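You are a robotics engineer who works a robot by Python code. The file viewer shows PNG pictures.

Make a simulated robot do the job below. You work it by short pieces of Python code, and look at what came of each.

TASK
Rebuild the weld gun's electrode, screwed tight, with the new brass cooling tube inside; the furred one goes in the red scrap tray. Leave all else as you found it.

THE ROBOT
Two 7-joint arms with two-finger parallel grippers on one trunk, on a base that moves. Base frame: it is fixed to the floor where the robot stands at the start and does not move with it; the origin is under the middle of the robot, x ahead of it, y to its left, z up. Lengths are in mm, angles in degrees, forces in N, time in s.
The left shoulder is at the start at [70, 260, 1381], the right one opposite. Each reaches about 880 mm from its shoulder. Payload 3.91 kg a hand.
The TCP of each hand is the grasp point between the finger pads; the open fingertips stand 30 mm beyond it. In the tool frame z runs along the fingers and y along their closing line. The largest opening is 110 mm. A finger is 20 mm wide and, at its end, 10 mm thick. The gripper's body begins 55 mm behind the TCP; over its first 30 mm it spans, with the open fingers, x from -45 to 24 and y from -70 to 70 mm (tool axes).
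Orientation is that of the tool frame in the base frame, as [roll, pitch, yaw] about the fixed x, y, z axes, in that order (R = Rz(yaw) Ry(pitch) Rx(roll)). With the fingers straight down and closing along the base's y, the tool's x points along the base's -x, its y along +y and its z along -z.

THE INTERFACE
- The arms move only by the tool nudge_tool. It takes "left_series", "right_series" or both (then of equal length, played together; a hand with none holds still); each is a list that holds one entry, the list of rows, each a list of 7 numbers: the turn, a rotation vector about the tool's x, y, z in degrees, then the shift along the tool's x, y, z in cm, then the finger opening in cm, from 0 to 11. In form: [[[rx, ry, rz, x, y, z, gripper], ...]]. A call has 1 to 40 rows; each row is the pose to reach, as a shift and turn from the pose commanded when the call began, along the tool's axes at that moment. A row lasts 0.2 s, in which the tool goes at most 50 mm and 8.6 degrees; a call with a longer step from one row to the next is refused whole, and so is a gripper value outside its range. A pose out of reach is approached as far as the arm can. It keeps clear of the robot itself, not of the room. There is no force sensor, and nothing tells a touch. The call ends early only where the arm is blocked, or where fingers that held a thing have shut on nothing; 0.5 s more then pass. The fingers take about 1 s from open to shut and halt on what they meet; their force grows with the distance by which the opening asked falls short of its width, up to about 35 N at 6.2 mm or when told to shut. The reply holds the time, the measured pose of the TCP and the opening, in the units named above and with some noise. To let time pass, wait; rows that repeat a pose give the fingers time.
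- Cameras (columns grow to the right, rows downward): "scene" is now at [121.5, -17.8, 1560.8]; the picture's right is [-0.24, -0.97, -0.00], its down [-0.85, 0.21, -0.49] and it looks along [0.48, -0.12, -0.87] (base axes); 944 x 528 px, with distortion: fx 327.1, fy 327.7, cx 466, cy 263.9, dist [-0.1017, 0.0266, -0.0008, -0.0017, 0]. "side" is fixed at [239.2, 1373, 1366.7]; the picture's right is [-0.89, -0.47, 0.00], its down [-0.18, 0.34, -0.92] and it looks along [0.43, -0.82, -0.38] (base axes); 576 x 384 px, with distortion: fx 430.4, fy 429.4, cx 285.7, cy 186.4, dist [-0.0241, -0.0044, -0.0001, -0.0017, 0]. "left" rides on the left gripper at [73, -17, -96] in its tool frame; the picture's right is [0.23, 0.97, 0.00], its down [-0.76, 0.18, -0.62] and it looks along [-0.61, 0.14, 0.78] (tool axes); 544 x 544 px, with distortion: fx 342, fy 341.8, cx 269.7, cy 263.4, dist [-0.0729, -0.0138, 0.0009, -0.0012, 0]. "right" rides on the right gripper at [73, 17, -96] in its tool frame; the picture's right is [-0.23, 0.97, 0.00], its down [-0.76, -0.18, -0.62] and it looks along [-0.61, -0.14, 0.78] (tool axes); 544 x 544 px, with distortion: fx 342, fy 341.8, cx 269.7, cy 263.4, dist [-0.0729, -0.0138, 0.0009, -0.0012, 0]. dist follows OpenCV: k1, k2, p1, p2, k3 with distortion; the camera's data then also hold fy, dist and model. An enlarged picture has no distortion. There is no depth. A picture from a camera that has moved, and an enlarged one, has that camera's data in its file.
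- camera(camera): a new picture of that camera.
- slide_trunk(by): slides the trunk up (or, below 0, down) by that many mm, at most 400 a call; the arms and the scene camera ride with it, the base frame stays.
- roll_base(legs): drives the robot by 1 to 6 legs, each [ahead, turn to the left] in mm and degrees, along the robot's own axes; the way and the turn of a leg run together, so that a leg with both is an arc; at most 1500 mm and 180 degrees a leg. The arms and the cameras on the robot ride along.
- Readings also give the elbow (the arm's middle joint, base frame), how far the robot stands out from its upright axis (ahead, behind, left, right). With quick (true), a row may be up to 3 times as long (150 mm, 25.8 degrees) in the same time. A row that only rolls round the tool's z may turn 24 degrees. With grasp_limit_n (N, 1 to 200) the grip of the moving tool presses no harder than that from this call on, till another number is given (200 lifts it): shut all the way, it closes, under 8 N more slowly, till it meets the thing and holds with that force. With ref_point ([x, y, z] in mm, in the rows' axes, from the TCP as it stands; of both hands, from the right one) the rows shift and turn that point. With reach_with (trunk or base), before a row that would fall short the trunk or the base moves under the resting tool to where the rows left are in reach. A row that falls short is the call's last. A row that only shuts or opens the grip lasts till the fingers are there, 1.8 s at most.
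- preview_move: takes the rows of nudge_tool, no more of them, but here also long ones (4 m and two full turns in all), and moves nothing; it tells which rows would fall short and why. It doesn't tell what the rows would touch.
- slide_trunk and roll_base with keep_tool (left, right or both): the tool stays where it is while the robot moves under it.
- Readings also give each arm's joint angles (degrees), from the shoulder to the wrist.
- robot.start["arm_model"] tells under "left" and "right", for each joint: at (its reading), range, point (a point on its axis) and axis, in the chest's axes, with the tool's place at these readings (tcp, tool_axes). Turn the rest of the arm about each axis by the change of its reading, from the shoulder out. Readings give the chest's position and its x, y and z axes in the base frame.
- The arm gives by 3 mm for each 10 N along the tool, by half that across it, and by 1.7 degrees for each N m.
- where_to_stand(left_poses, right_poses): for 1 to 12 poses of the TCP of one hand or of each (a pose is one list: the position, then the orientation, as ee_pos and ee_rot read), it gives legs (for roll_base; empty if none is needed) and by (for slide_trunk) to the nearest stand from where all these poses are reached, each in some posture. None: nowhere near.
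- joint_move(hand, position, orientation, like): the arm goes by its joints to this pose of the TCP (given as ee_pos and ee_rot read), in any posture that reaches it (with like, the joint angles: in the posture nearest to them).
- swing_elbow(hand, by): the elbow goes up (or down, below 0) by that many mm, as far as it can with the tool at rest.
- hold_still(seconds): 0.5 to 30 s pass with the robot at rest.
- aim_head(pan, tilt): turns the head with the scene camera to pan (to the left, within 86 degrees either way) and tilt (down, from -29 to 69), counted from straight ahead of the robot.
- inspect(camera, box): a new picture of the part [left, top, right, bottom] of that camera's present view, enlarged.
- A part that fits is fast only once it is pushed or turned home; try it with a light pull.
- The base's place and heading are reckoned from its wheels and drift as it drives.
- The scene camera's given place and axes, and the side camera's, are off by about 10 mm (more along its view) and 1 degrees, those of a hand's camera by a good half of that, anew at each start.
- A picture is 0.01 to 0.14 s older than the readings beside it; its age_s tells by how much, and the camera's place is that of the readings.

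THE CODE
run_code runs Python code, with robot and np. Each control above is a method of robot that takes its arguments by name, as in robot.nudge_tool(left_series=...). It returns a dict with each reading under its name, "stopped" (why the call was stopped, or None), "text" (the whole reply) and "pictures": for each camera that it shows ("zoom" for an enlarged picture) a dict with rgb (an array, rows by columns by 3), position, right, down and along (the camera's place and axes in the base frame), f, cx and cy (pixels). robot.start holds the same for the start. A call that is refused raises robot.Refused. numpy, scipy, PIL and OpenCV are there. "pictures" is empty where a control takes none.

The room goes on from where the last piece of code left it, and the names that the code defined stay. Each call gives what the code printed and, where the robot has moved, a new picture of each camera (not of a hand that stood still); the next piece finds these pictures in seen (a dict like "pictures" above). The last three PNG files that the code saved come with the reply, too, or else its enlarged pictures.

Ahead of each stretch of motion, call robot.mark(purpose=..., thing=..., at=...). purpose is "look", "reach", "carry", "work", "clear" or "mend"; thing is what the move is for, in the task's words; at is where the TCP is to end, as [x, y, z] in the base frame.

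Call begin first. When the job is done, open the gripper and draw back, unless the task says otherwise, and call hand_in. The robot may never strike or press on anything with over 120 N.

Request:
begin()

```text
The code runs in /workdir/runs/start0.
t: 0.0
left_ee_pos: [627.0, 88.1, 1011.5]
left_ee_rot: [180.0, 0.0, 180.0]
left_width: 110.1
left_joint angles: [41.8, -11.4, -13.6, 66.8, 2.1, -109.8, 15.6]
left_elbow: [338.4, 178.9, 1123.7]
right_ee_pos: [457.5, -313.0, 1125.5]
right_ee_rot: [-180.0, 0.0, 179.9]
right_width: 109.9
right_joint angles: [98.6, 47.4, -100.5, 118.3, -83.6, 3.2, 160.5]
right_elbow: [346.3, -518.1, 1415.2]
trunk travel left (down, up): [-891.0, 49.0]
robot x, y, heading: [-2.3, 2.4, -0.1]
stands out: [674.0, 284.0, 327.0, 589.0]
chest position: [-1.3, 1.1, 1380.7]
chest axes: [[1.0, 0.0, -0.0002], [0.0, 1.0, 0.0002], [0.0002, -0.0002, 1.0]]
head pan, tilt: [-13.8, 60.6]
at 0 s; pictures: scene, right, left, side
```

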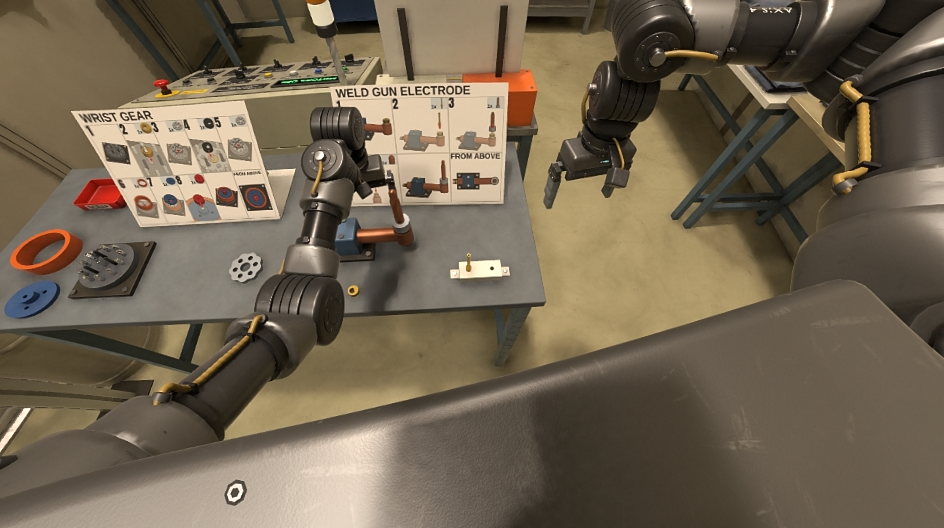

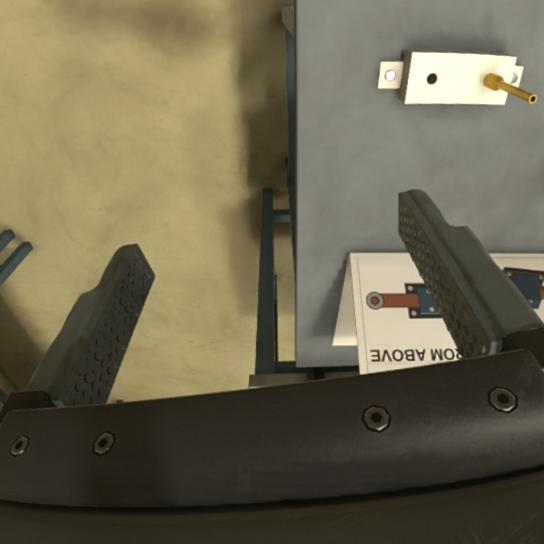

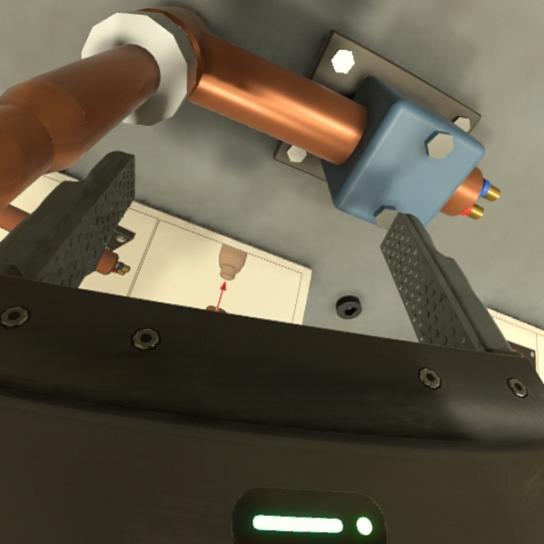

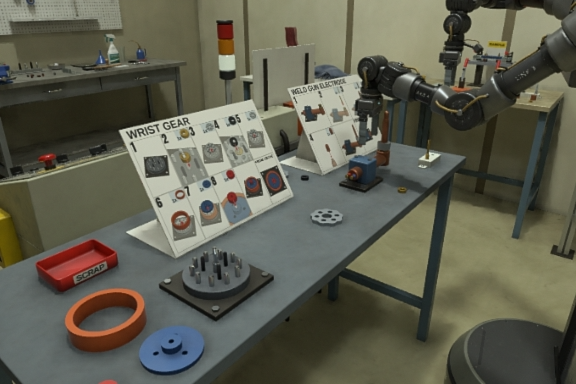

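```python
from PIL import Image
import cv2, json
print({k:v for k,v in robot.start.items() if k not in('pictures','text')})
def zoom(cam,box,name):
    r=robot.inspect(camera=cam,box=box); p=r['pictures']['zoom']; Image.fromarray(p['rgb']).save(name); return p
z1=zoom('scene',[325,75,515,215],'a.png')
z2=zoom('scene',[320,160,520,310],'b.png')
z3=zoom('side',[280,60,460,200],'c.png')
print({k:(v if k!='rgb' else v.shape) for k,v in z1.items()})
```

```text
{'stopped': None, 't': 0.0, 'left_ee_pos': [627.0, 88.1, 1011.5], 'left_ee_rot': [180.0, 0.0, 180.0], 'left_width': 110.1, 'left_joint angles': [41.8, -11.4, -13.6, 66.8, 2.1, -109.8, 15.6], 'left_elbow': [338.4, 178.9, 1123.7], 'right_ee_pos': [457.5, -313.0, 1125.5], 'right_ee_rot': [-180.0, 0.0, 179.9], 'right_width': 109.9, 'right_joint angles': [98.6, 47.4, -100.5, 118.3, -83.6, 3.2, 160.5], 'right_elbow': [346.3, -518.1, 1415.2], 'trunk travel left (down, up)': [-891.0, 49.0], 'robot x, y, heading': [-2.3, 2.4, -0.1], 'stands out': [674.0, 284.0, 327.0, 589.0], 'chest position': [-1.3, 1.1, 1380.7], 'chest axes': [[1.0, 0.0, -0.0002], [0.0, 1.0, 0.0002], [0.0002, -0.0002, 1.0]], 'head pan, tilt': [-13.8, 60.6], 'arm_model': {'left': {'at': [41.76, -11.42, -13.58, 66.78, 2.14, -109.81, 15.63], 'range': [[-66.0, 170.0], [-23.0, 147.0], [-147.0, 147.0], [2.0, 144.0], [-84.0, 84.0], [-115.0, 115.0], [-172.0, 172.0]], 'point': [[69.7, 188.0, 0.1], [69.7, 260.4, 0.0], [143.9, 237.9, -82.9], [338.3, 178.3, -255.4], [556.2, 108.2, -205.9], [626.4, 88.6, -179.7], [626.5, 88.6, -234.7]], 'axis': [[0.0, -1.0, 0.0002], [0.7458, 0.0001, 0.6662], [-0.653, 0.1982, 0.731], [-0.3033, -0.9528, -0.0126], [-0.3265, 0.0915, 0.9408], [-0.2696, -0.963, 0.0001], [-0.0001, 0.0001, 1.0]], 'slides': [False, False, False, False, False, False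, False], 'tcp': [626.5, 88.6, -369.7], 'tool_axes': [[-1.0, 0.0001, -0.0001], [0.0001, 1.0, -0.0001], [0.0001, -0.0001, -1.0]]}, 'right': {'at': [98.63, 47.45, -100.48, 118.31, -83.65, 3.18, 160.54], 'range': [[-66.0, 170.0], [-23.0, 147.0], [-147.0, 147.0], [2.0, 144.0], [-84.0, 84.0], [-115.0, 115.0], [-172.0, 172.0]], 'point': [[69.7, -187.6, 0.1], [69.7, -259.9, 0.1], [145.6, -343.5, 11.7], [345.8, -518.0, 36.4], [453.3, -311.4, 12.4], [457.3, -312.9, -65.0], [457.4, -312.9, -120.0]], 'axis': [[0.0, -1.0, 0.0002], [0.1502, -0.0002, -0.9887], [0.6686, -0.7366, 0.1017], [-0.0152, 0.1232, 0.9923], [0.9412, -0.3331, 0.0558], [0.3336, 0.9427, -0.0005], [0.0001, -0.0005, -1.0]], 'slides': [False, False, False, False, False, False, False], 'tcp': [457.4, -313.0, -255.0], 'tool_axes': [[-1.0, 0.0004, -0.0001], [0.0004, 1.0, -0.0005], [0.0001, -0.0005, -1.0]]}}}
{'position': array([ 121.5,  -17.8, 1560.8]), 'right': array([-2.392e-01, -9.710e-01, -1.000e-04]), 'down': array([-0.8463,  0.2086, -0.4902]), 'along': array([ 0.476 , -0.1172, -0.8716]), 'f': 1150.8, 'cx': 641.9, 'cy': 695.1, 'age_s': 0.112, 'rgb': (523, 944, 3)}
at 0 s; pictures: a.png, b.png, c.png
```

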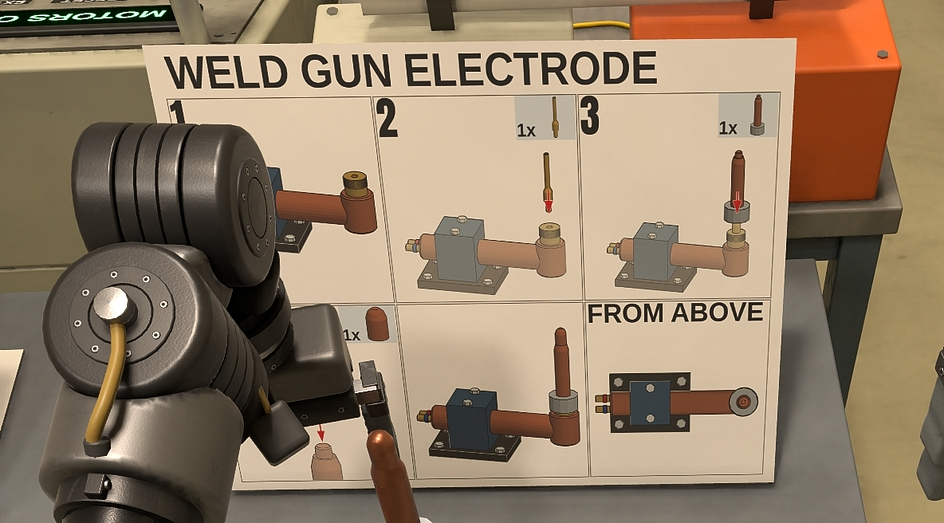

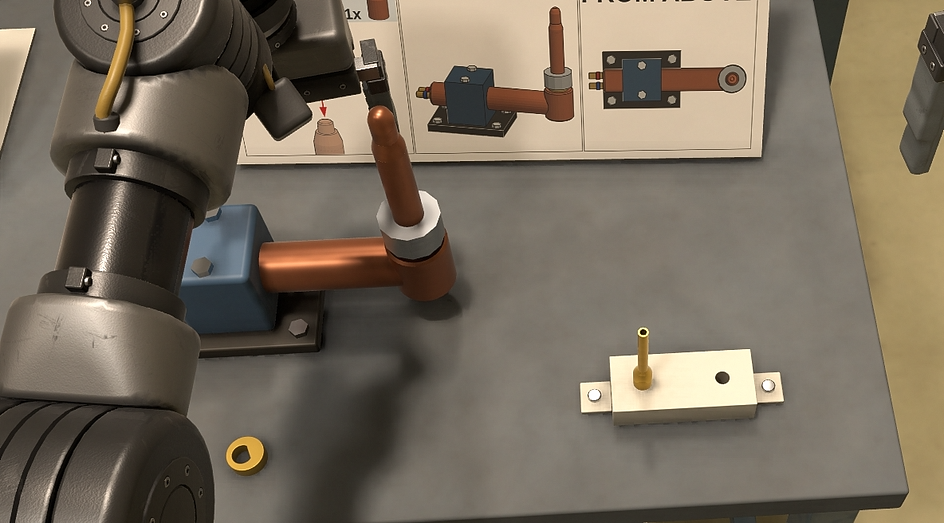

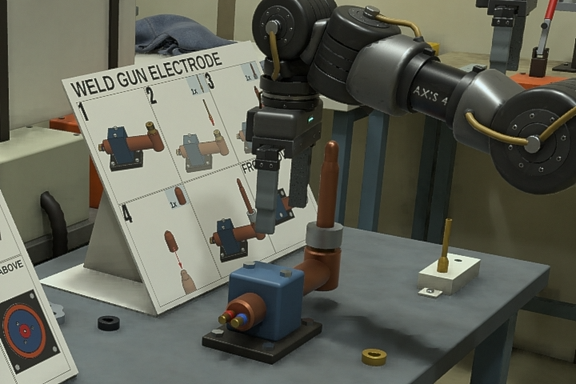

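```python
z1=zoom('scene',[390,90,510,155],'a.png')
z2=zoom('scene',[365,180,435,255],'b.png')
z3=zoom('side',[350,100,410,180],'c.png')
```

```text
at 0 s; pictures: a.png, b.png, c.png
```

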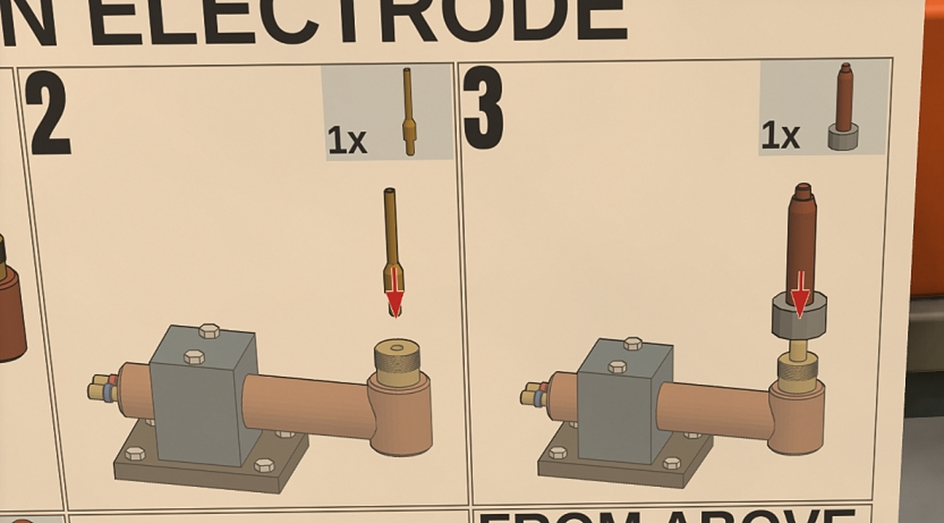

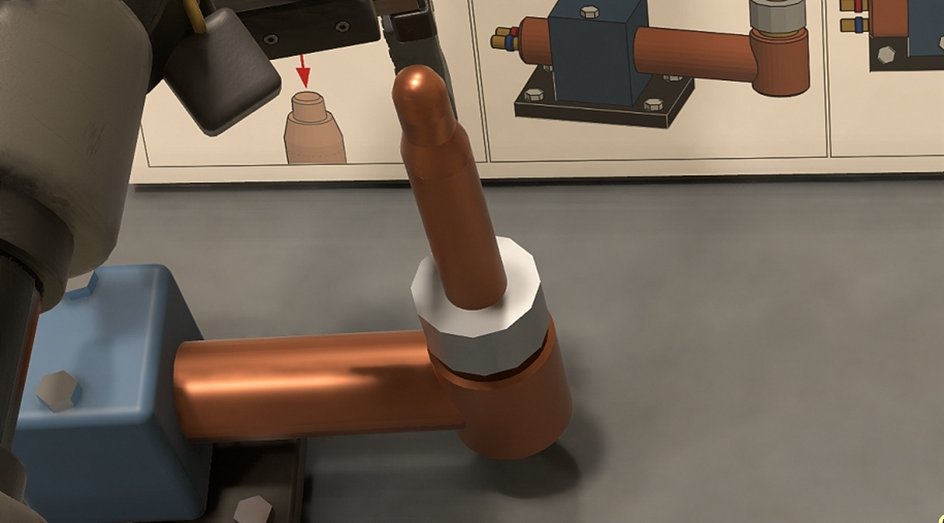

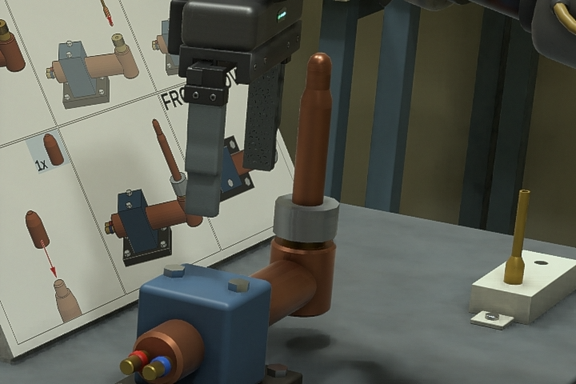

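```python
z4=zoom('scene',[445,240,515,290],'a.png')
z5=zoom('right',[370,20,544,140],'b.png')
z6=zoom('side',[405,130,455,175],'c.png')
```

```text
at 0 s; pictures: a.png, b.png, c.png
```

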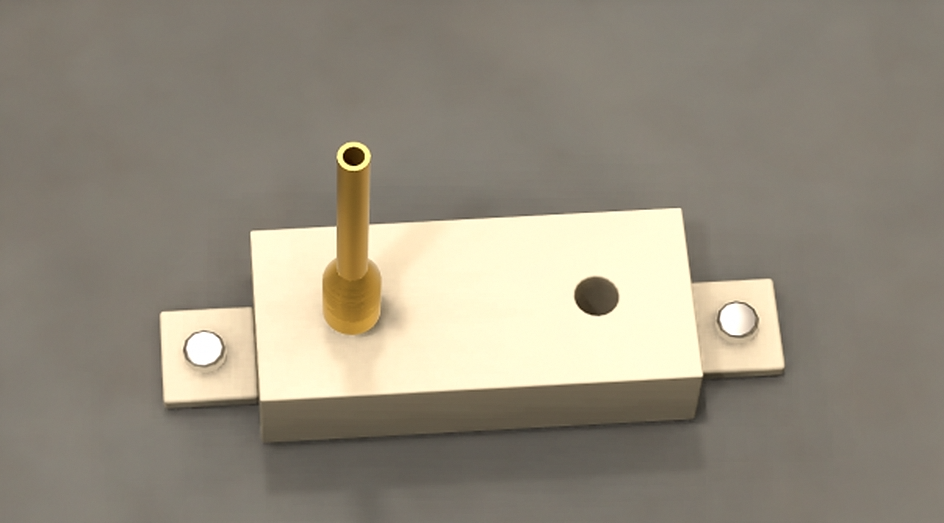

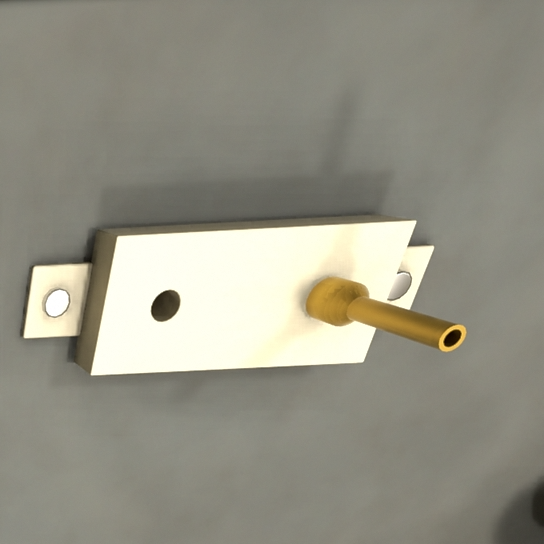

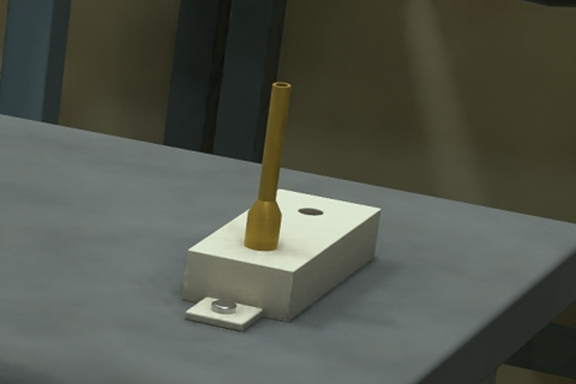

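```python
from scipy.spatial.transform import Rotation as Rot
np.set_printoptions(precision=2,suppress=True,linewidth=150)
def ray(p,uv):
    if 'dist' in p and p.get('dist') is not None:
        K=np.array([[p['f'],0,p['cx']],[0,p.get('fy',p['f']),p['cy']],[0,0,1.]])
        x,y=cv2.undistortPointsIter(np.array([[uv]],float),K,np.array(p['dist'],float),None,None,(3,50,1e-9))[0,0]
    else:
        x=(uv[0]-p['cx'])/p['f']; y=(uv[1]-p['cy'])/p['f']
    d=x*np.array(p['right'])+y*np.array(p['down'])+np.array(p['along'])
    return np.array(p['position'],float),d/np.linalg.norm(d)
def tri(*obs):
    A=np.zeros((3,3));b=np.zeros(3);rs=[ray(p,uv) for p,uv in obs]
    for o,d in rs:
        M=np.eye(3)-np.outer(d,d);A+=M;b+=M@o
    X=np.linalg.solve(A,b)
    return X,[round(float(np.linalg.norm(np.cross(X-o,d))),2) for o,d in rs]
def onz(p,uv,z):
    o,d=ray(p,uv);return o+d*(z-o[2])/d[2]
def proj(p,X):
    v=np.array(X,float)-np.array(p['position']);c=np.array([v@p['right'],v@p['down'],v@p['along']])
    if 'dist' in p and p.get('dist') is not None:
        K=np.array([[p['f'],0,p['cx']],[0,p.get('fy',p['f']),p['cy']],[0,0,1.]])
        return cv2.projectPoints(c[None],np.zeros(3),np.zeros(3),K,np.array(p['dist'],float))[0][0,0]
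    return np.array([p['cx']+p['f']*c[0]/c[2],p['cy']+p['f']*c[1]/c[2]])
S=robot.start['pictures']
print({k:(v if k!='rgb' else v.shape) for k,v in S['left'].items()})
print('tube top',tri((z4,(353,156)),(z5,(453,337)),(z6,(282,85))))
print('tube top sr',tri((z4,(353,156)),(z5,(453,337))),tri((z4,(353,156)),(z6,(282,85))),tri((z5,(453,337)),(z6,(282,85))))
print('hole',tri((z4,(596,296)),(z5,(165,305)),(z6,(310,211))))
print('hole',tri((z4,(596,296)),(z5,(165,305))),tri((z4,(596,296)),(z6,(310,211))),tri((z5,(165,305)),(z6,(310,211))))
print('bolt L',tri((z4,(204,348)),(z5,(399,286)),(z6,(224,303))))
print('cap top',tri((z2,(417,75)),(z3,(320,52))))
print('nut top',tri((z2,(476,286)),(z3,(307,203))))
print('blue bolt',tri((z2,(57,388)),(z3,(238,283))),tri((z2,(57,388)),(z3,(238,283)),(S['left'],(440,145))))
zl=zoom('left',[0,0,260,260],'a.png')
zs=zoom('scene',[60,165,140,220],'b.png')
zt=zoom('side',[20,225,140,305],'c.png')
```

```text
{'position': array([ 554. ,   70.5, 1106.4]), 'right': array([-0.23,  0.97,  0.  ]), 'down': array([0.76, 0.18, 0.62]), 'along': array([ 0.61,  0.14, -0.78]), 'f': 342.0, 'cx': 269.7, 'cy': 263.4, 'fy': 341.8, 'dist': array([-0.07, -0.01,  0.  , -0.  ,  0.  ]), 'model': 'radial', 'age_s': 0.097, 'rgb': (544, 544, 3)}
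tube top (array([ 471.32, -111.72,  955.8 ]), [1.8, 8.0, 8.66])
tube top sr (array([ 477.96, -110.21,  951.75]), [3.14, 3.14]) (array([ 466.4 , -109.56,  956.68]), [4.47, 4.47]) (array([ 470.91, -113.9 ,  956.08]), [8.22, 8.22])
hole (array([ 461.68, -166.06,  887.75]), [1.96, 7.59, 8.71])
hole (array([ 468.68, -165.2 ,  881.48]), [2.47, 2.47]) (array([ 456.93, -163.67,  889.14]), [4.72, 4.72]) (array([ 461.14, -167.65,  887.72]), [8.08, 8.08])
bolt L (array([477.96, -78.29, 872.5 ]), [1.31, 8.16, 9.14])
cap top (array([ 586.87,   19.18, 1068.36]), [1.56, 1.56])
nut top (array([587.6 ,  20.01, 964.9 ]), [3.25, 3.25])
blue bolt (array([591.51, 159.99, 948.73]), [3.64, 3.64]) (array([589.95, 160.68, 949.34]), [4.6, 2.97, 2.14])
at 0 s; pictures: a.png, b.png, c.png
```

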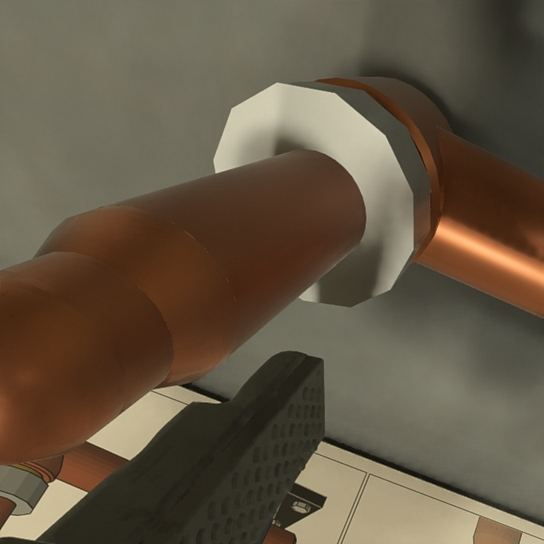

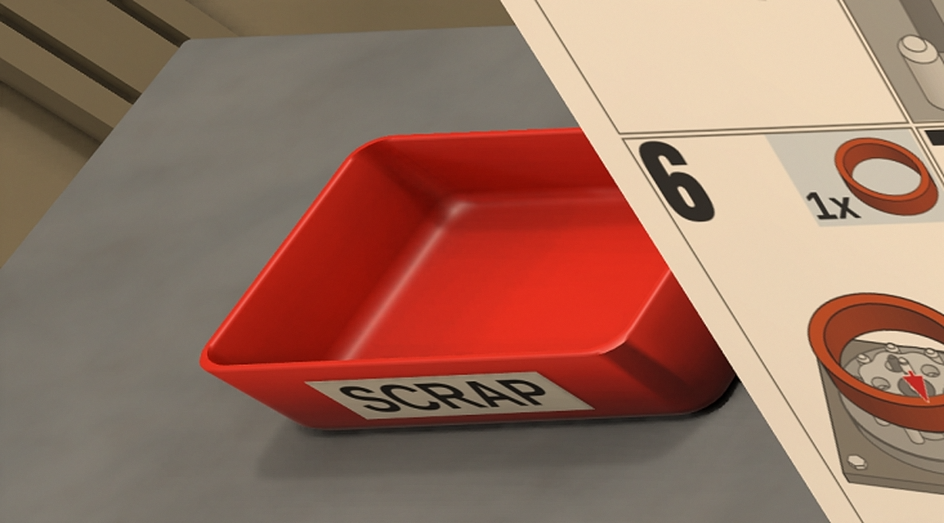

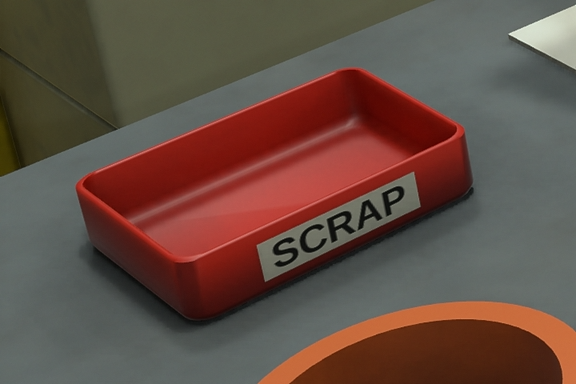

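```python
print('tray near-left', tri((zs,(205,358)),(zt,(183,262))))
print('tray near-right', tri((zs,(618,350)),(zt,(463,131))))
print('tray far-left', tri((zs,(370,140)),(zt,(80,182))))
sc=S['scene'];sd=S['side']
print('table near right corner',tri((sc,(545,303)),(sd,(466,156))))
print('gold ring',tri((sc,(353,290)),(sd,(402,189))))
print('disc',tri((sc,(246,267)),(sd,(326,216))))
print('black ring',tri((S['left'],(348,308)),(sd,(305,177))))
print('wrist card top L',tri((sc,(71,111)),(sd,(119,130))))
print('wrist card top R',tri((sc,(244,100)),(sd,(252,99))))
print('wrist card bot L',tri((sc,(140,227)),(sd,(176,258))))
print('wrist card bot R',tri((sc,(277,218)),(sd,(294,196))))
print('weld card top L',tri((sc,(330,87)),(sd,(288,88))))
print('blue disc',tri((sc,(32,299)),(sd,(172,347))))
print('orange',tri((sc,(45,248)),(sd,(105,312))))
for uv in [(545,303),(516,147),(0,331),(72,168),(504,204),(400,206)]:
    print(uv,onz(sc,uv,866))
```

```text
tray near-left (array([960.13, 959.59, 883.38]), [4.1, 4.1])
tray near-right (array([933.88, 835.91, 884.91]), [2.33, 2.33])
tray far-left (array([1051.21,  942.44,  884.28]), [3.36, 3.36])
table near right corner (array([ 351.55, -260.78,  871.2 ]), [3.77, 3.77])
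gold ring (array([486.71, 162.18, 871.8 ]), [5.54, 5.54])
disc (array([619.36, 428.07, 867.05]), [3.73, 3.73])
black ring (array([781.28, 204.91, 866.55]), [2.27, 2.27])
wrist card top L (array([ 987.1 ,  732.65, 1122.78]), [0.03, 0.03])
wrist card top R (array([ 902.95,  318.11, 1126.79]), [0.23, 0.23])
wrist card bot L (array([837.97, 760.95, 859.74]), [4.26, 4.26])
wrist card bot R (array([752.66, 352.41, 869.87]), [5.96, 5.96])
weld card top L (array([ 889.7 ,  117.44, 1128.88]), [1.03, 1.03])
blue disc (array([661.32, 975.18, 859.02]), [4.43, 4.43])
orange (array([806.48, 980.3 , 879.01]), [4.46, 4.46])
(545, 303) [ 357.29 -263.21  866.  ]
(516, 147) [ 867.45 -361.82  866.  ]
(0, 331) [585.59 998.27 866.  ]
(72, 168) [1156.45 1052.99  866.  ]
(504, 204) [ 657.96 -256.88  866.  ]
(400, 206) [719.33  20.08 866.  ]
at 0 s; pictures: none, as the robot has not moved
```

```python
za=zoom('side',[300,150,576,384],'a.png')
zb=zoom('scene',[0,280,300,470],'b.png')
zc=zoom('side',[340,0,576,160],'c.png')
print('feet',onz(sc,(185,370),0),onz(sc,(501,364),0),onz(sd,(423,340),0),onz(sd,(334,298),0))
for poses in ([[588,20,1000,180,0,180],[471,-111,940,180,0,180],[985,890,960,180,0,180]],):
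    try:
        r=robot.where_to_stand(left_poses=poses,right_poses=[[588,20,1020,180,0,180],[588,20,1130,180,0,180],[560,-200,1130,180,0,180]]);print(r['text'])
    except Exception as e: print(e)
```

```text
feet [ 721.82 1257.59   -0.  ] [ 409.03 -258.84    0.  ] [ 394.47 -245.43    0.  ] [ 862.69 -345.62    0.  ]
legs: [[0.0, 38.7], [480.2, 0.0], [0.0, -98.7]]
by: -200.0
at 0 s; pictures: scene, side, a.png, b.png, c.png
```

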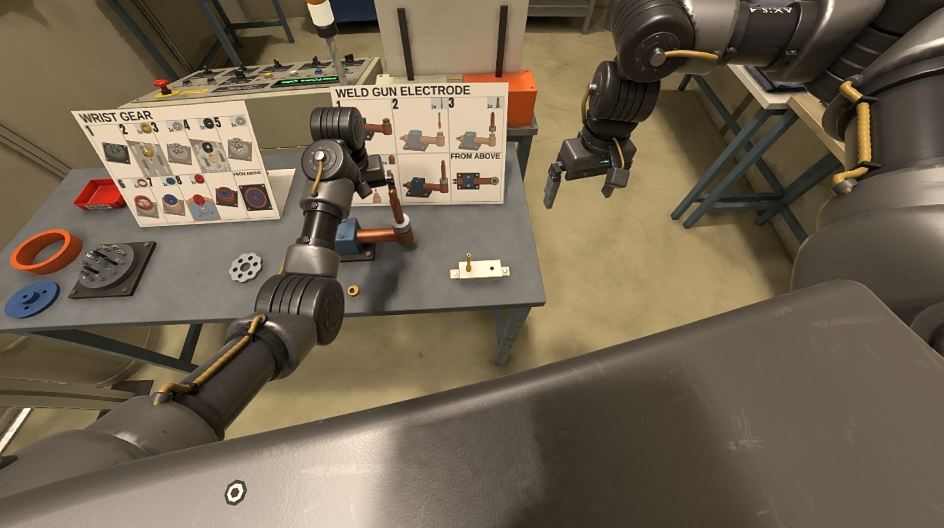

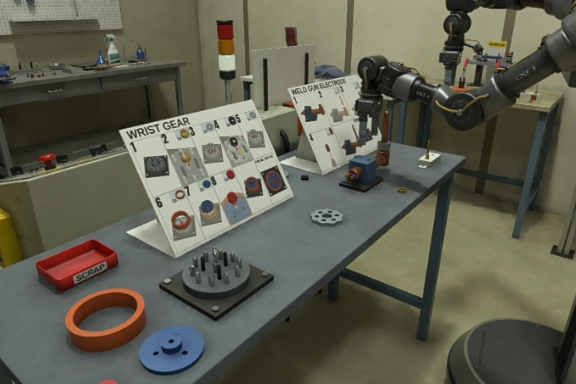

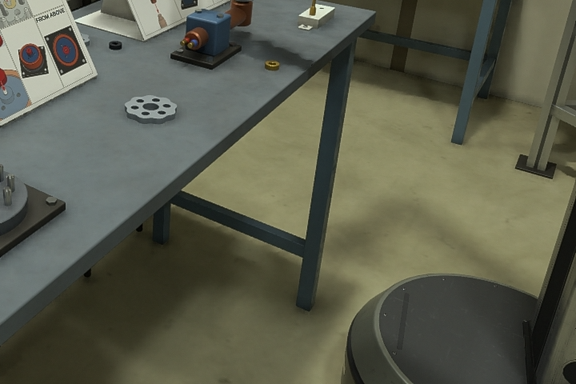

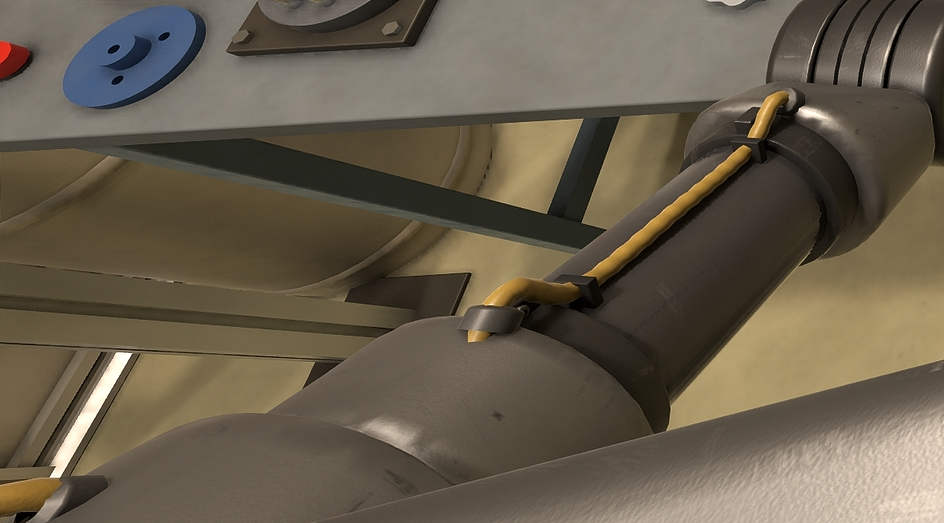

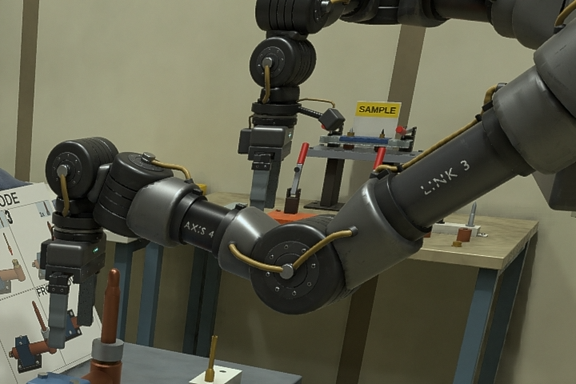

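```python
from scipy.optimize import least_squares
AM=robot.start['arm_model']
def fk(h,q,pts=False):
    m=AM[h];R=np.eye(3);t=np.zeros(3);P=[]
    for i in range(7):
        a=np.array(m['axis'][i]);a=a/np.linalg.norm(a);p=np.array(m['point'][i])
        P.append(R@p+t)
        Ri=cv2.Rodrigues(a*np.radians(q[i]-m['at'][i]))[0]
        t=R@(p-Ri@p)+t;R=R@Ri
    X=R@np.array(m['tcp'])+t;Rt=R@np.array(m['tool_axes']).T
    return (X,Rt,np.array(P)) if pts else (X,Rt)
def Rz(a): return Rot.from_euler('z',a,degrees=True).as_matrix()
def eul(e): return Rot.from_euler('xyz',e,degrees=True).as_matrix()
def toeul(R): return Rot.from_matrix(R).as_euler('xyz',degrees=True)
R0=eul([180,0,180])
def down(yaw,tilt=0):  # yaw about vertical from the standard pose; tilt leans fingers ahead
    return Rz(yaw)@Rot.from_euler('y',-tilt,degrees=True).as_matrix()@R0
def ik(h,stand,X,R,q0,w=0.02,qc=None):
    x,y,th,cz=stand;B=Rz(th);Xc=B.T@(np.array(X,float)-[x,y,cz]);Rc=B.T@R
    rg=np.array(AM[h]['range']);q0=np.clip(q0,rg[:,0]+.5,rg[:,1]-.5);mid=rg.mean(1);hf=(rg[:,1]-rg[:,0])/2
    def f(q):
        P,Q=fk(h,q)
        return np.r_[P-Xc,300*cv2.Rodrigues(Q@Rc.T)[0].ravel(),w*(q-q0)*0.1,1.0*((q-mid)/hf)**6]
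    s=least_squares(f,q0,bounds=(rg[:,0],rg[:,1]),max_nfev=150)
    e=np.linalg.norm(s.fun[:6]);_,_,P=fk(h,s.x,True)
    return s.x,e,(B@P.T).T+[x,y,cz]
qL0=np.array(AM['left']['at']);qR0=np.array(AM['right']['at'])
for stand in [(212,238,-11,1380),(230,300,-20,1380),(260,280,-25,1380),(260,330,-25,1380)]:
    print(stand)
    for h,X,R,q0,cz in [('right',[588,20,1023],down(0),qR0,1380),('right',[588,20,1125],down(0),qR0,1380),('right',[480,-330,1125],down(0),qR0,1380),
        ('left',[588,20,1010],down(-40),qL0,1380),('left',[588,20,1070],down(-40),qL0,1380),('left',[471,-111,940],down(-40),qL0,1380),
        ('left',[975,865,915],down(45,50),qL0,1380),('left',[975,865,915],down(45,50),qL0,1250)]:
        q,e,P=ik(h,stand[:3]+(cz,),X,R,q0);print('  ',h,X,cz,q.round(0),round(e,1),P[3].round(0))
```

```text
(212, 238, -11, 1380)
   right [588, 20, 1023] 1380 [ 80.  23. -97. 117. -84. -12. 172.] 7.8 [ 557. -214. 1315.]
   right [588, 20, 1125] 1380 [ 94.  25. -95. 120. -84.   4. 172.] 28.5 [ 556. -225. 1405.]
   right [480, -330, 1125] 1380 [ 128.   76. -134.  119.  -80.    4.  119.] 0.0 [ 261. -406. 1431.]
   left [588, 20, 1010] 1380 [  26.  -23.  -51.   82.   15. -115.   12.] 13.0 [ 460.  282. 1084.]
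   left [588, 20, 1070] 1380 [  28.  -23.  -52.   86.   16. -115.   12.] 54.5 [ 469.  280. 1089.]
   left [471, -111, 940] 1380 [ 15. -23. -68.  80.   7. -98.  34.] 91.8 [ 393.  290. 1057.]
   left [975, 865, 915] 1380 [ 49.  35. -25.  10.  -0. -23.  59.] 9.5 [ 623.  633. 1194.]
   left [975, 865, 915] 1250 [ 37.  38.   2.  52.   2. -54.  38.] 0.0 [ 574.  674. 1032.]
(230, 300, -20, 1380)
   right [588, 20, 1023] 1380 [  92.   19. -114.  115.  -67.   -8.  164.] 0.0 [ 519. -183. 1382.]
   right [588, 20, 1125] 1380 [ 108.   19. -113.  122.  -67.    6.  170.] 0.0 [ 504. -181. 1481.]
   right [480, -330, 1125] 1380 [ 118.   65. -129.  103.  -75.    8.  105.] 0.0 [ 251. -339. 1448.]
   left [588, 20, 1010] 1380 [  29.  -23.  -52.   79.   23. -115.   14.] 8.4 [ 497.  299. 1094.]
   left [588, 20, 1070] 1380 [  30.  -23.  -51.   84.   20. -115.   16.] 49.2 [ 504.  297. 1098.]
   left [471, -111, 940] 1380 [ 18. -23. -63.  77.   0. -94.  46.] 110.7 [ 434.  318. 1063.]
   left [975, 865, 915] 1380 [ 17.  40.   2.  53.   5. -46.  54.] 0.0 [ 575.  713. 1114.]
   left [975, 865, 915] 1250 [ 16.  40.  18.  75.   5. -66.  38.] 0.0 [569. 719. 984.]
(260, 280, -25, 1380)
   right [588, 20, 1023] 1380 [  92.   12. -114.  116.  -68.   -8.  167.] 0.0 [ 534. -188. 1381.]
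   right [588, 20, 1125] 1380 [ 96.  15. -95. 122. -84.   3. 172.] 1.0 [ 521. -204. 1415.]
   right [480, -330, 1125] 1380 [ 116.   61. -127.  108.  -73.    8.  109.] 0.0 [ 254. -355. 1455.]
   left [588, 20, 1010] 1380 [  20.  -20.  -43.   90.    0. -115.   32.] 28.7 [ 498.  291. 1061.]
   left [588, 20, 1070] 1380 [  22.  -22.  -42.   92.    0. -115.   32.] 69.0 [ 503.  277. 1071.]
   left [471, -111, 940] 1380 [  17.  -23.  -64.   79.   10. -100.   41.] 78.0 [ 463.  281. 1062.]
   left [975, 865, 915] 1380 [  2.  39.  22.  62.   4. -46.  49.] 0.0 [ 574.  695. 1096.]
   left [975, 865, 915] 1250 [ 10.  33.  41.  82.  12. -66.  16.] 0.0 [595. 655. 950.]
(260, 330, -25, 1380)
   right [588, 20, 1023] 1380 [  93.   19. -115.  116.  -67.   -8.  160.] 0.0 [ 506. -177. 1385.]
   right [588, 20, 1125] 1380 [ 108.   19. -114.  123.  -66.    5.  166.] 0.0 [ 490. -173. 1484.]
   right [480, -330, 1125] 1380 [ 116.   61. -128.   97.  -73.   10.   98.] 0.0 [ 252. -306. 1451.]
   left [588, 20, 1010] 1380 [  29.  -23.  -52.   79.   22. -115.   20.] 9.2 [ 524.  306. 1092.]
   left [588, 20, 1070] 1380 [  30.  -23.  -51.   84.   20. -115.   22.] 50.0 [ 530.  304. 1096.]
   left [471, -111, 940] 1380 [ 18. -23. -62.  76.  -3. -92.  53.] 118.3 [ 469.  329. 1064.]
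   left [975, 865, 915] 1380 [  0.  40.  12.  70.   7. -53.  57.] 0.0 [ 567.  749. 1095.]
   left [975, 865, 915] 1250 [  3.  37.  29.  89.   8. -72.  37.] 0.0 [572. 738. 960.]
at 0 s; pictures: none, as the robot has not moved
```

```python
rng=np.random.default_rng(0)
def margin(h,q):
    rg=np.array(AM[h]['range']);return np.minimum(q-rg[:,0],rg[:,1]-q).min()
def multi(h,stand,X,R,n=14):
    rg=np.array(AM[h]['range']);out=[]
    for i in range(n):
        q,e,P=ik(h,stand,X,R,rng.uniform(rg[:,0],rg[:,1])*0.9,w=0.002)
        if e<0.5 and not any(np.abs(q-o[0]).max()<15 for o in out): out.append((q,P))
    return out
stand=(230,300,-20,1380)
for X,R in [([588,20,1010],down(-40)),([588,20,1070],down(-40)),([471,-111,940],down(-40)),([975,865,915],down(45,50))]:
    print(X)
    for q,P in multi('left',stand,X,R): print('  ',q.round(0),round(margin('left',q)),P[3].round(0),P[4].round(0))
```

```text
[588, 20, 1010]
   [  83.  -23. -105.   66.  -76.   -1.  160.] 0 [ 638.  242. 1333.] [ 589.   20. 1277.]
[588, 20, 1070]
   [  93.  -23. -105.   73.  -75.    8.  166.] 0 [ 643.  243. 1392.] [ 579.   25. 1337.]
[471, -111, 940]
[975, 865, 915]
   [ 45.  61. -79.  52. -20. -37. 133.] 39 [ 637.  765. 1236.] [ 829.  768. 1101.]
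   [ 27.  23.  38.  52.  20. -37.   2.] 46 [ 605.  618. 1087.] [ 816.  708. 1041.]
   [ 25.  56. -36.  53. -12. -44. 101.] 51 [ 599.  765. 1183.] [ 809.  774. 1081.]
   [ 53.  15.  96.  52.  16. -18. -65.] 38 [ 694.  542. 1161.] [ 843.  702. 1077.]
   [ 55.  60. -99.  52. -22. -34. 145.] 27 [ 655.  756. 1254.] [ 836.  761. 1106.]
   [ 36.  17.  59.  51.  22. -29. -25.] 40 [ 639.  574. 1103.] [ 831.  699. 1055.]
   [ 32.  59. -53.  52. -16. -42. 115.] 50 [ 614.  769. 1207.] [ 818.  774. 1091.]
at 0 s; pictures: none, as the robot has not moved
```

```python
import time
qLo=np.array([85,0,-105,90,-76,0,100.]);qLt=np.array([45,61,-79,52,-20,-37,100.])
def m6(h,q):
    rg=np.array(AM[h]['range']);return np.minimum(q-rg[:,0],rg[:,1]-q)[:6].min()
def evalstand(s,verbose=False):
    th=s[2];res=[]
    for h,X,R,q0 in [('right',[588,20,1023],down(th+70),qR0),('right',[588,20,1125],down(th+70),qR0),
        ('left',[588,20,1010],down(th-70),qLo),('left',[588,20,1070],down(th-70),qLo),('left',[471,-111,940],down(th-70),qLo),
        ('left',[975,865,915],down(45,50),qLt)]:
        q,e,P=ik(h,s,X,R,q0,w=0.002);res.append(round(m6(h,q)) if e<0.5 else -round(e))
        if verbose: print(h,X,q.round(0),round(e,1),P[3].round(0),P[5].round(0))
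    return res
t0=time.time()
for th in (-30,-40,-50):
  for x in (220,280,340):
    for y in (150,220,290):
        s=(x,y,th,1300);print(s,(Rz(th).T@[588-x,20-y,0])[:2].round(0),evalstand(s))
print(time.time()-t0)
print(evalstand((0,0,0,1380),True))
```

```text
(220, 150, -30, 1300) [384.  71.] [10, 12, 15, 18, 4, 27]
(220, 220, -30, 1300) [419.  11.] [11, 12, 15, 20, -10, 52]
(220, 290, -30, 1300) [454. -50.] [14, 22, 13, 15, -55, 57]
(280, 150, -30, 1300) [332.  41.] [11, 15, 15, 12, -5, 53]
(280, 220, -30, 1300) [367. -19.] [20, 21, 16, 17, -37, 57]
(280, 290, -30, 1300) [402. -80.] [20, 20, 9, 10, -78, 45]
(340, 150, -30, 1300) [280.  11.] [10, 12, 12, 9, -41, 53]
(340, 220, -30, 1300) [315. -49.] [10, 8, 9, 10, -69, 51]
(340, 290, -30, 1300) [ 350. -110.] [9, 7, 3, 4, -105, 50]
(220, 150, -40, 1300) [365. 137.] [0, 2, 11, 8, 13, 27]
(220, 220, -40, 1300) [410.  83.] [9, 11, 19, 21, 7, 35]
(220, 290, -40, 1300) [455.  30.] [15, 18, 15, 20, -3, 51]
(280, 150, -40, 1300) [320.  98.] [3, 6, 6, 3, 5, -3]
(280, 220, -40, 1300) [364.  45.] [13, 15, 19, 18, 0, 22]
(280, 290, -40, 1300) [409.  -9.] [17, 21, 19, 12, -27, 49]
(340, 150, -40, 1300) [274.  60.] [4, 9, 4, 1, -6, -31]
(340, 220, -40, 1300) [319.   6.] [15, 17, 16, 16, -26, 16]
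(340, 290, -40, 1300) [364. -47.] [17, 17, 12, 13, -57, 19]
(220, 150, -50, 1300) [336. 198.] [-42, -36, 1, -4, 19, -5]
(220, 220, -50, 1300) [390. 153.] [-3, 0, 14, 12, 14, -12]
(220, 290, -50, 1300) [443. 108.] [5, 6, 18, 20, 10, -36]
(280, 150, -50, 1300) [298. 152.] [-19, -9, -8, -21, 12, -10]
(280, 220, -50, 1300) [351. 107.] [4, 6, 11, 8, 9, -45]
(280, 290, -50, 1300) [405.  62.] [12, 13, 19, 22, 4, -67]
(340, 150, -50, 1300) [259. 106.] [-5, 2, -14, -27, 4, -39]
(340, 220, -50, 1300) [313.  61.] [7, 11, 9, 7, 2, -72]
(340, 290, -50, 1300) [366.  16.] [17, 18, 19, 22, -7, 3]
5.087842702865601
right [588, 20, 1023] [  90.  -13. -118.   50.  -67.   17.   87.] 0.0 [ 432. -147. 1363.] [ 588.   20. 1213.]
right [588, 20, 1125] [ 104.  -12. -120.   60.  -67.   28.   94.] 0.0 [ 428. -157. 1450.] [ 588.   20. 1315.]
left [588, 20, 1010] [  89.   -7. -116.   57.  -67.   12.   87.] 0.0 [ 442.  190. 1357.] [ 588.   20. 1200.]
left [588, 20, 1070] [  96.   -5. -116.   64.  -68.   17.   91.] 0.0 [ 443.  198. 1407.] [ 588.   20. 1260.]
left [471, -111, 940] [  75.  -21. -109.   54.  -71.   -4.   97.] 0.0 [ 399.   98. 1283.] [ 471. -111. 1130.]
left [975, 865, 915] [ 60.  31. -11.  10.  -0. -19.  33.] 310.2 [ 367.  452. 1242.] [ 611.  608. 1129.]
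[10, 11, 16, 16, 2, -310]
at 0 s; pictures: none, as the robot has not moved
```

```python
fr1=zoom('right',[30,230,210,410],'a.png')
fr2=zoom('right',[360,180,544,364],'b.png')
fl1=zoom('left',[0,140,170,310],'c.png')
```

```text
at 0 s; pictures: a.png, b.png, c.png
```

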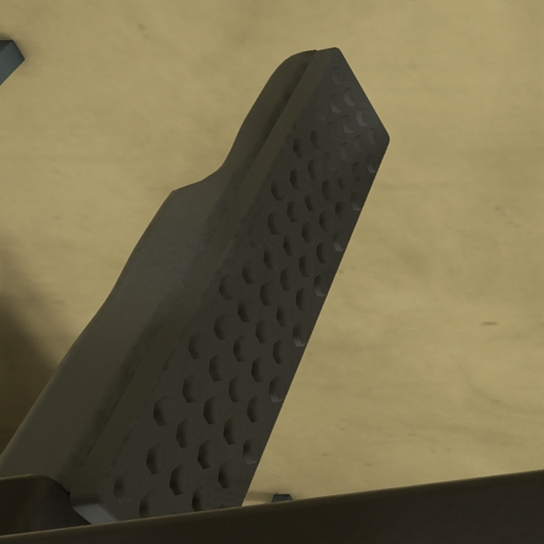

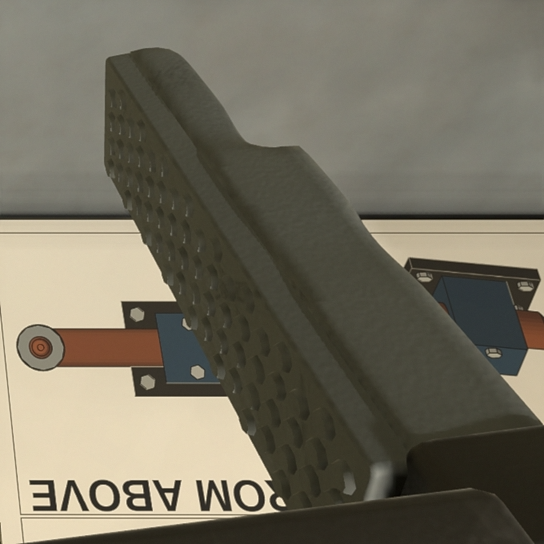

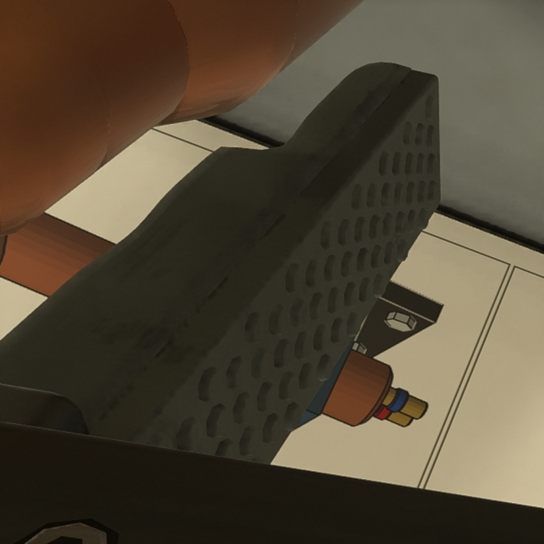

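```python
fl2=zoom('left',[360,195,530,365],'a.png')
def pose(r,h): return np.array(r[h+'_ee_pos'],float),eul(r[h+'_ee_rot'])
r=robot.inspect(camera='left',box=[260,10,520,270]);zl2=r['pictures']['zoom'];Image.fromarray(zl2['rgb']).save('b.png');print(r.keys());print(r['text'])
for h,ps in (('right',(fr1,fr2)),('left',(fl1,fl2))):
    X,R=pose(robot.start,h)
    for p,y in zip(ps,(-55,55)):
        print(h,y,[proj(p,X+R@np.array(v)).round(0) for v in ([10,y,30],[-10,y,30],[10,y,-30])], R.T@(p['position']-X))
print('nut by left',onz(zl,(320,188),965), tri((zl,(320,188)),(z2,(476,286))))
```

```text
dict_keys(['stopped', 'text', '1.80 times; it has an f, cx and cy of its own', 'pictures'])
1.80 times; it has an f, cx and cy of its own
right -55 [array([353., -17.]), array([408.,  83.]), array([185., 283.])] [ 72.43  16.07 -96.2 ]
right 55 [array([120., -14.]), array([118., 104.]), array([320., 242.])] [ 72.43  16.07 -96.2 ]
left -55 [array([450., 119.]), array([452., 246.]), array([237., 403.])] [ 73.  -17.6 -94.9]
left 55 [array([118., 106.]), array([ 60., 210.]), array([299., 424.])] [ 73.  -17.6 -94.9]
nut by left [582.23  26.33 965.  ] (array([583.99,  23.56, 969.97]), [4.81, 4.81])
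at 0 s; pictures: a.png, b.png
```

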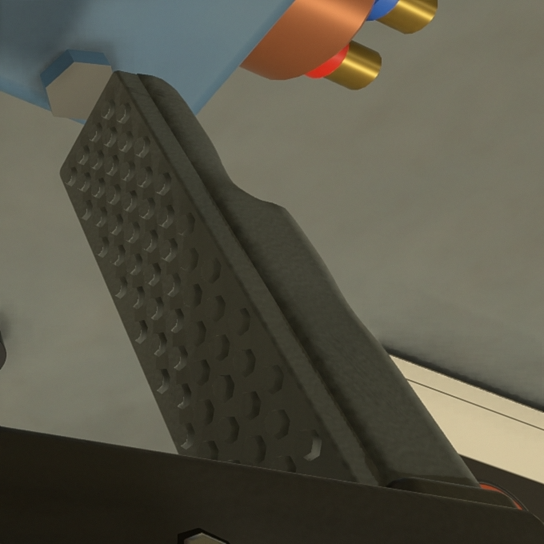

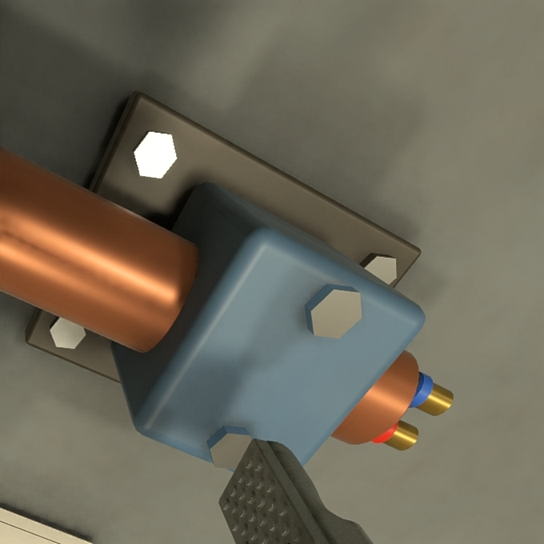

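```python
np.set_printoptions(precision=4)
for i in range(3):
    r=robot.camera(camera='left');p=r['pictures']['left'];print(p['position'],p['along'],r['text'][:300])
np.set_printoptions(precision=2)
zr=zoom('right',[280,230,400,380],'a.png')
zc1=zoom('scene',[440,140,540,215],'b.png')
zc2=zoom('side',[290,150,390,200],'c.png')
```

```text
[ 554.    70.5 1106.4] [ 0.6069  0.142  -0.782 ] taken
[ 554.    70.5 1106.4] [ 0.6069  0.142  -0.782 ] taken
[ 554.    70.5 1106.4] [ 0.6069  0.142  -0.782 ] taken
at 0 s; pictures: a.png, b.png, c.png
```

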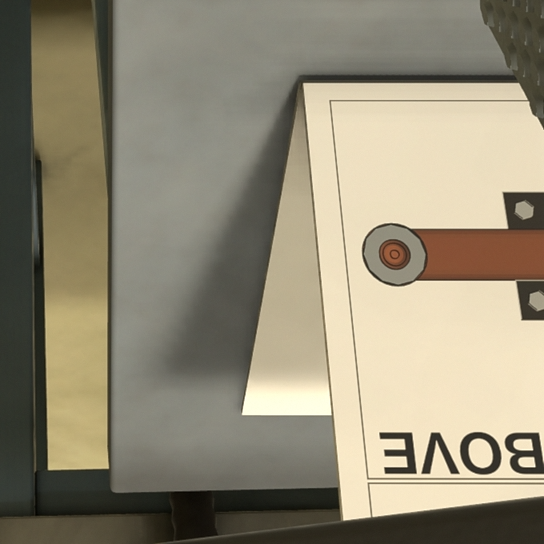

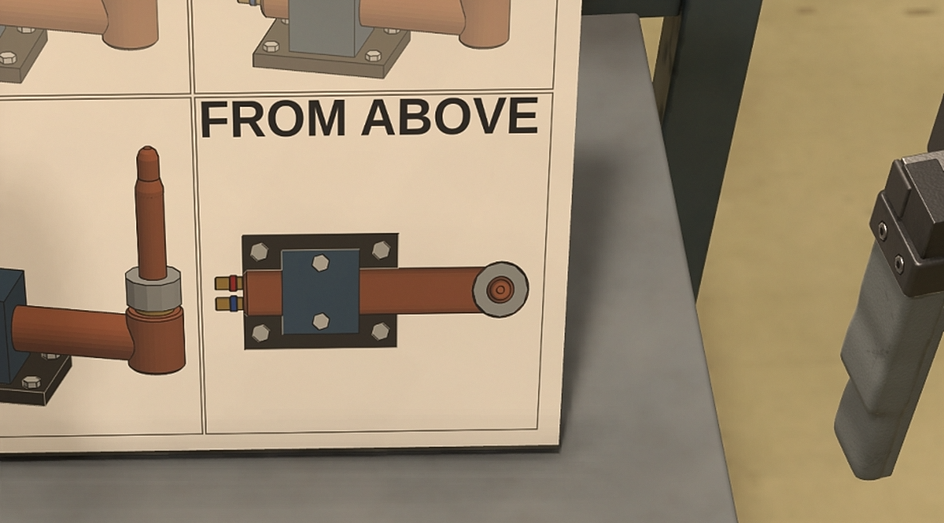

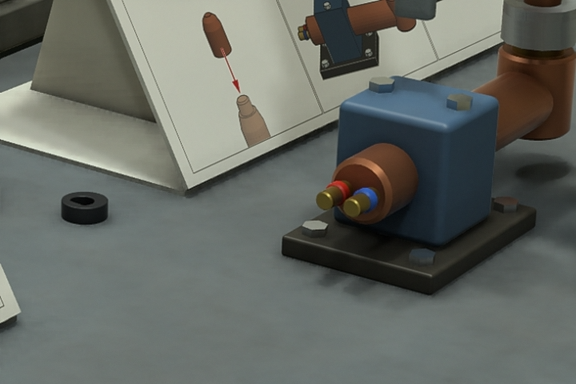

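```python
zl3=zoom('left',[200,225,380,345],'a.png')
zc3=zoom('scene',[530,150,640,215],'b.png')
zc4=zoom('scene',[325,225,425,305],'c.png')
```

```text
at 0 s; pictures: a.png, b.png, c.png
```

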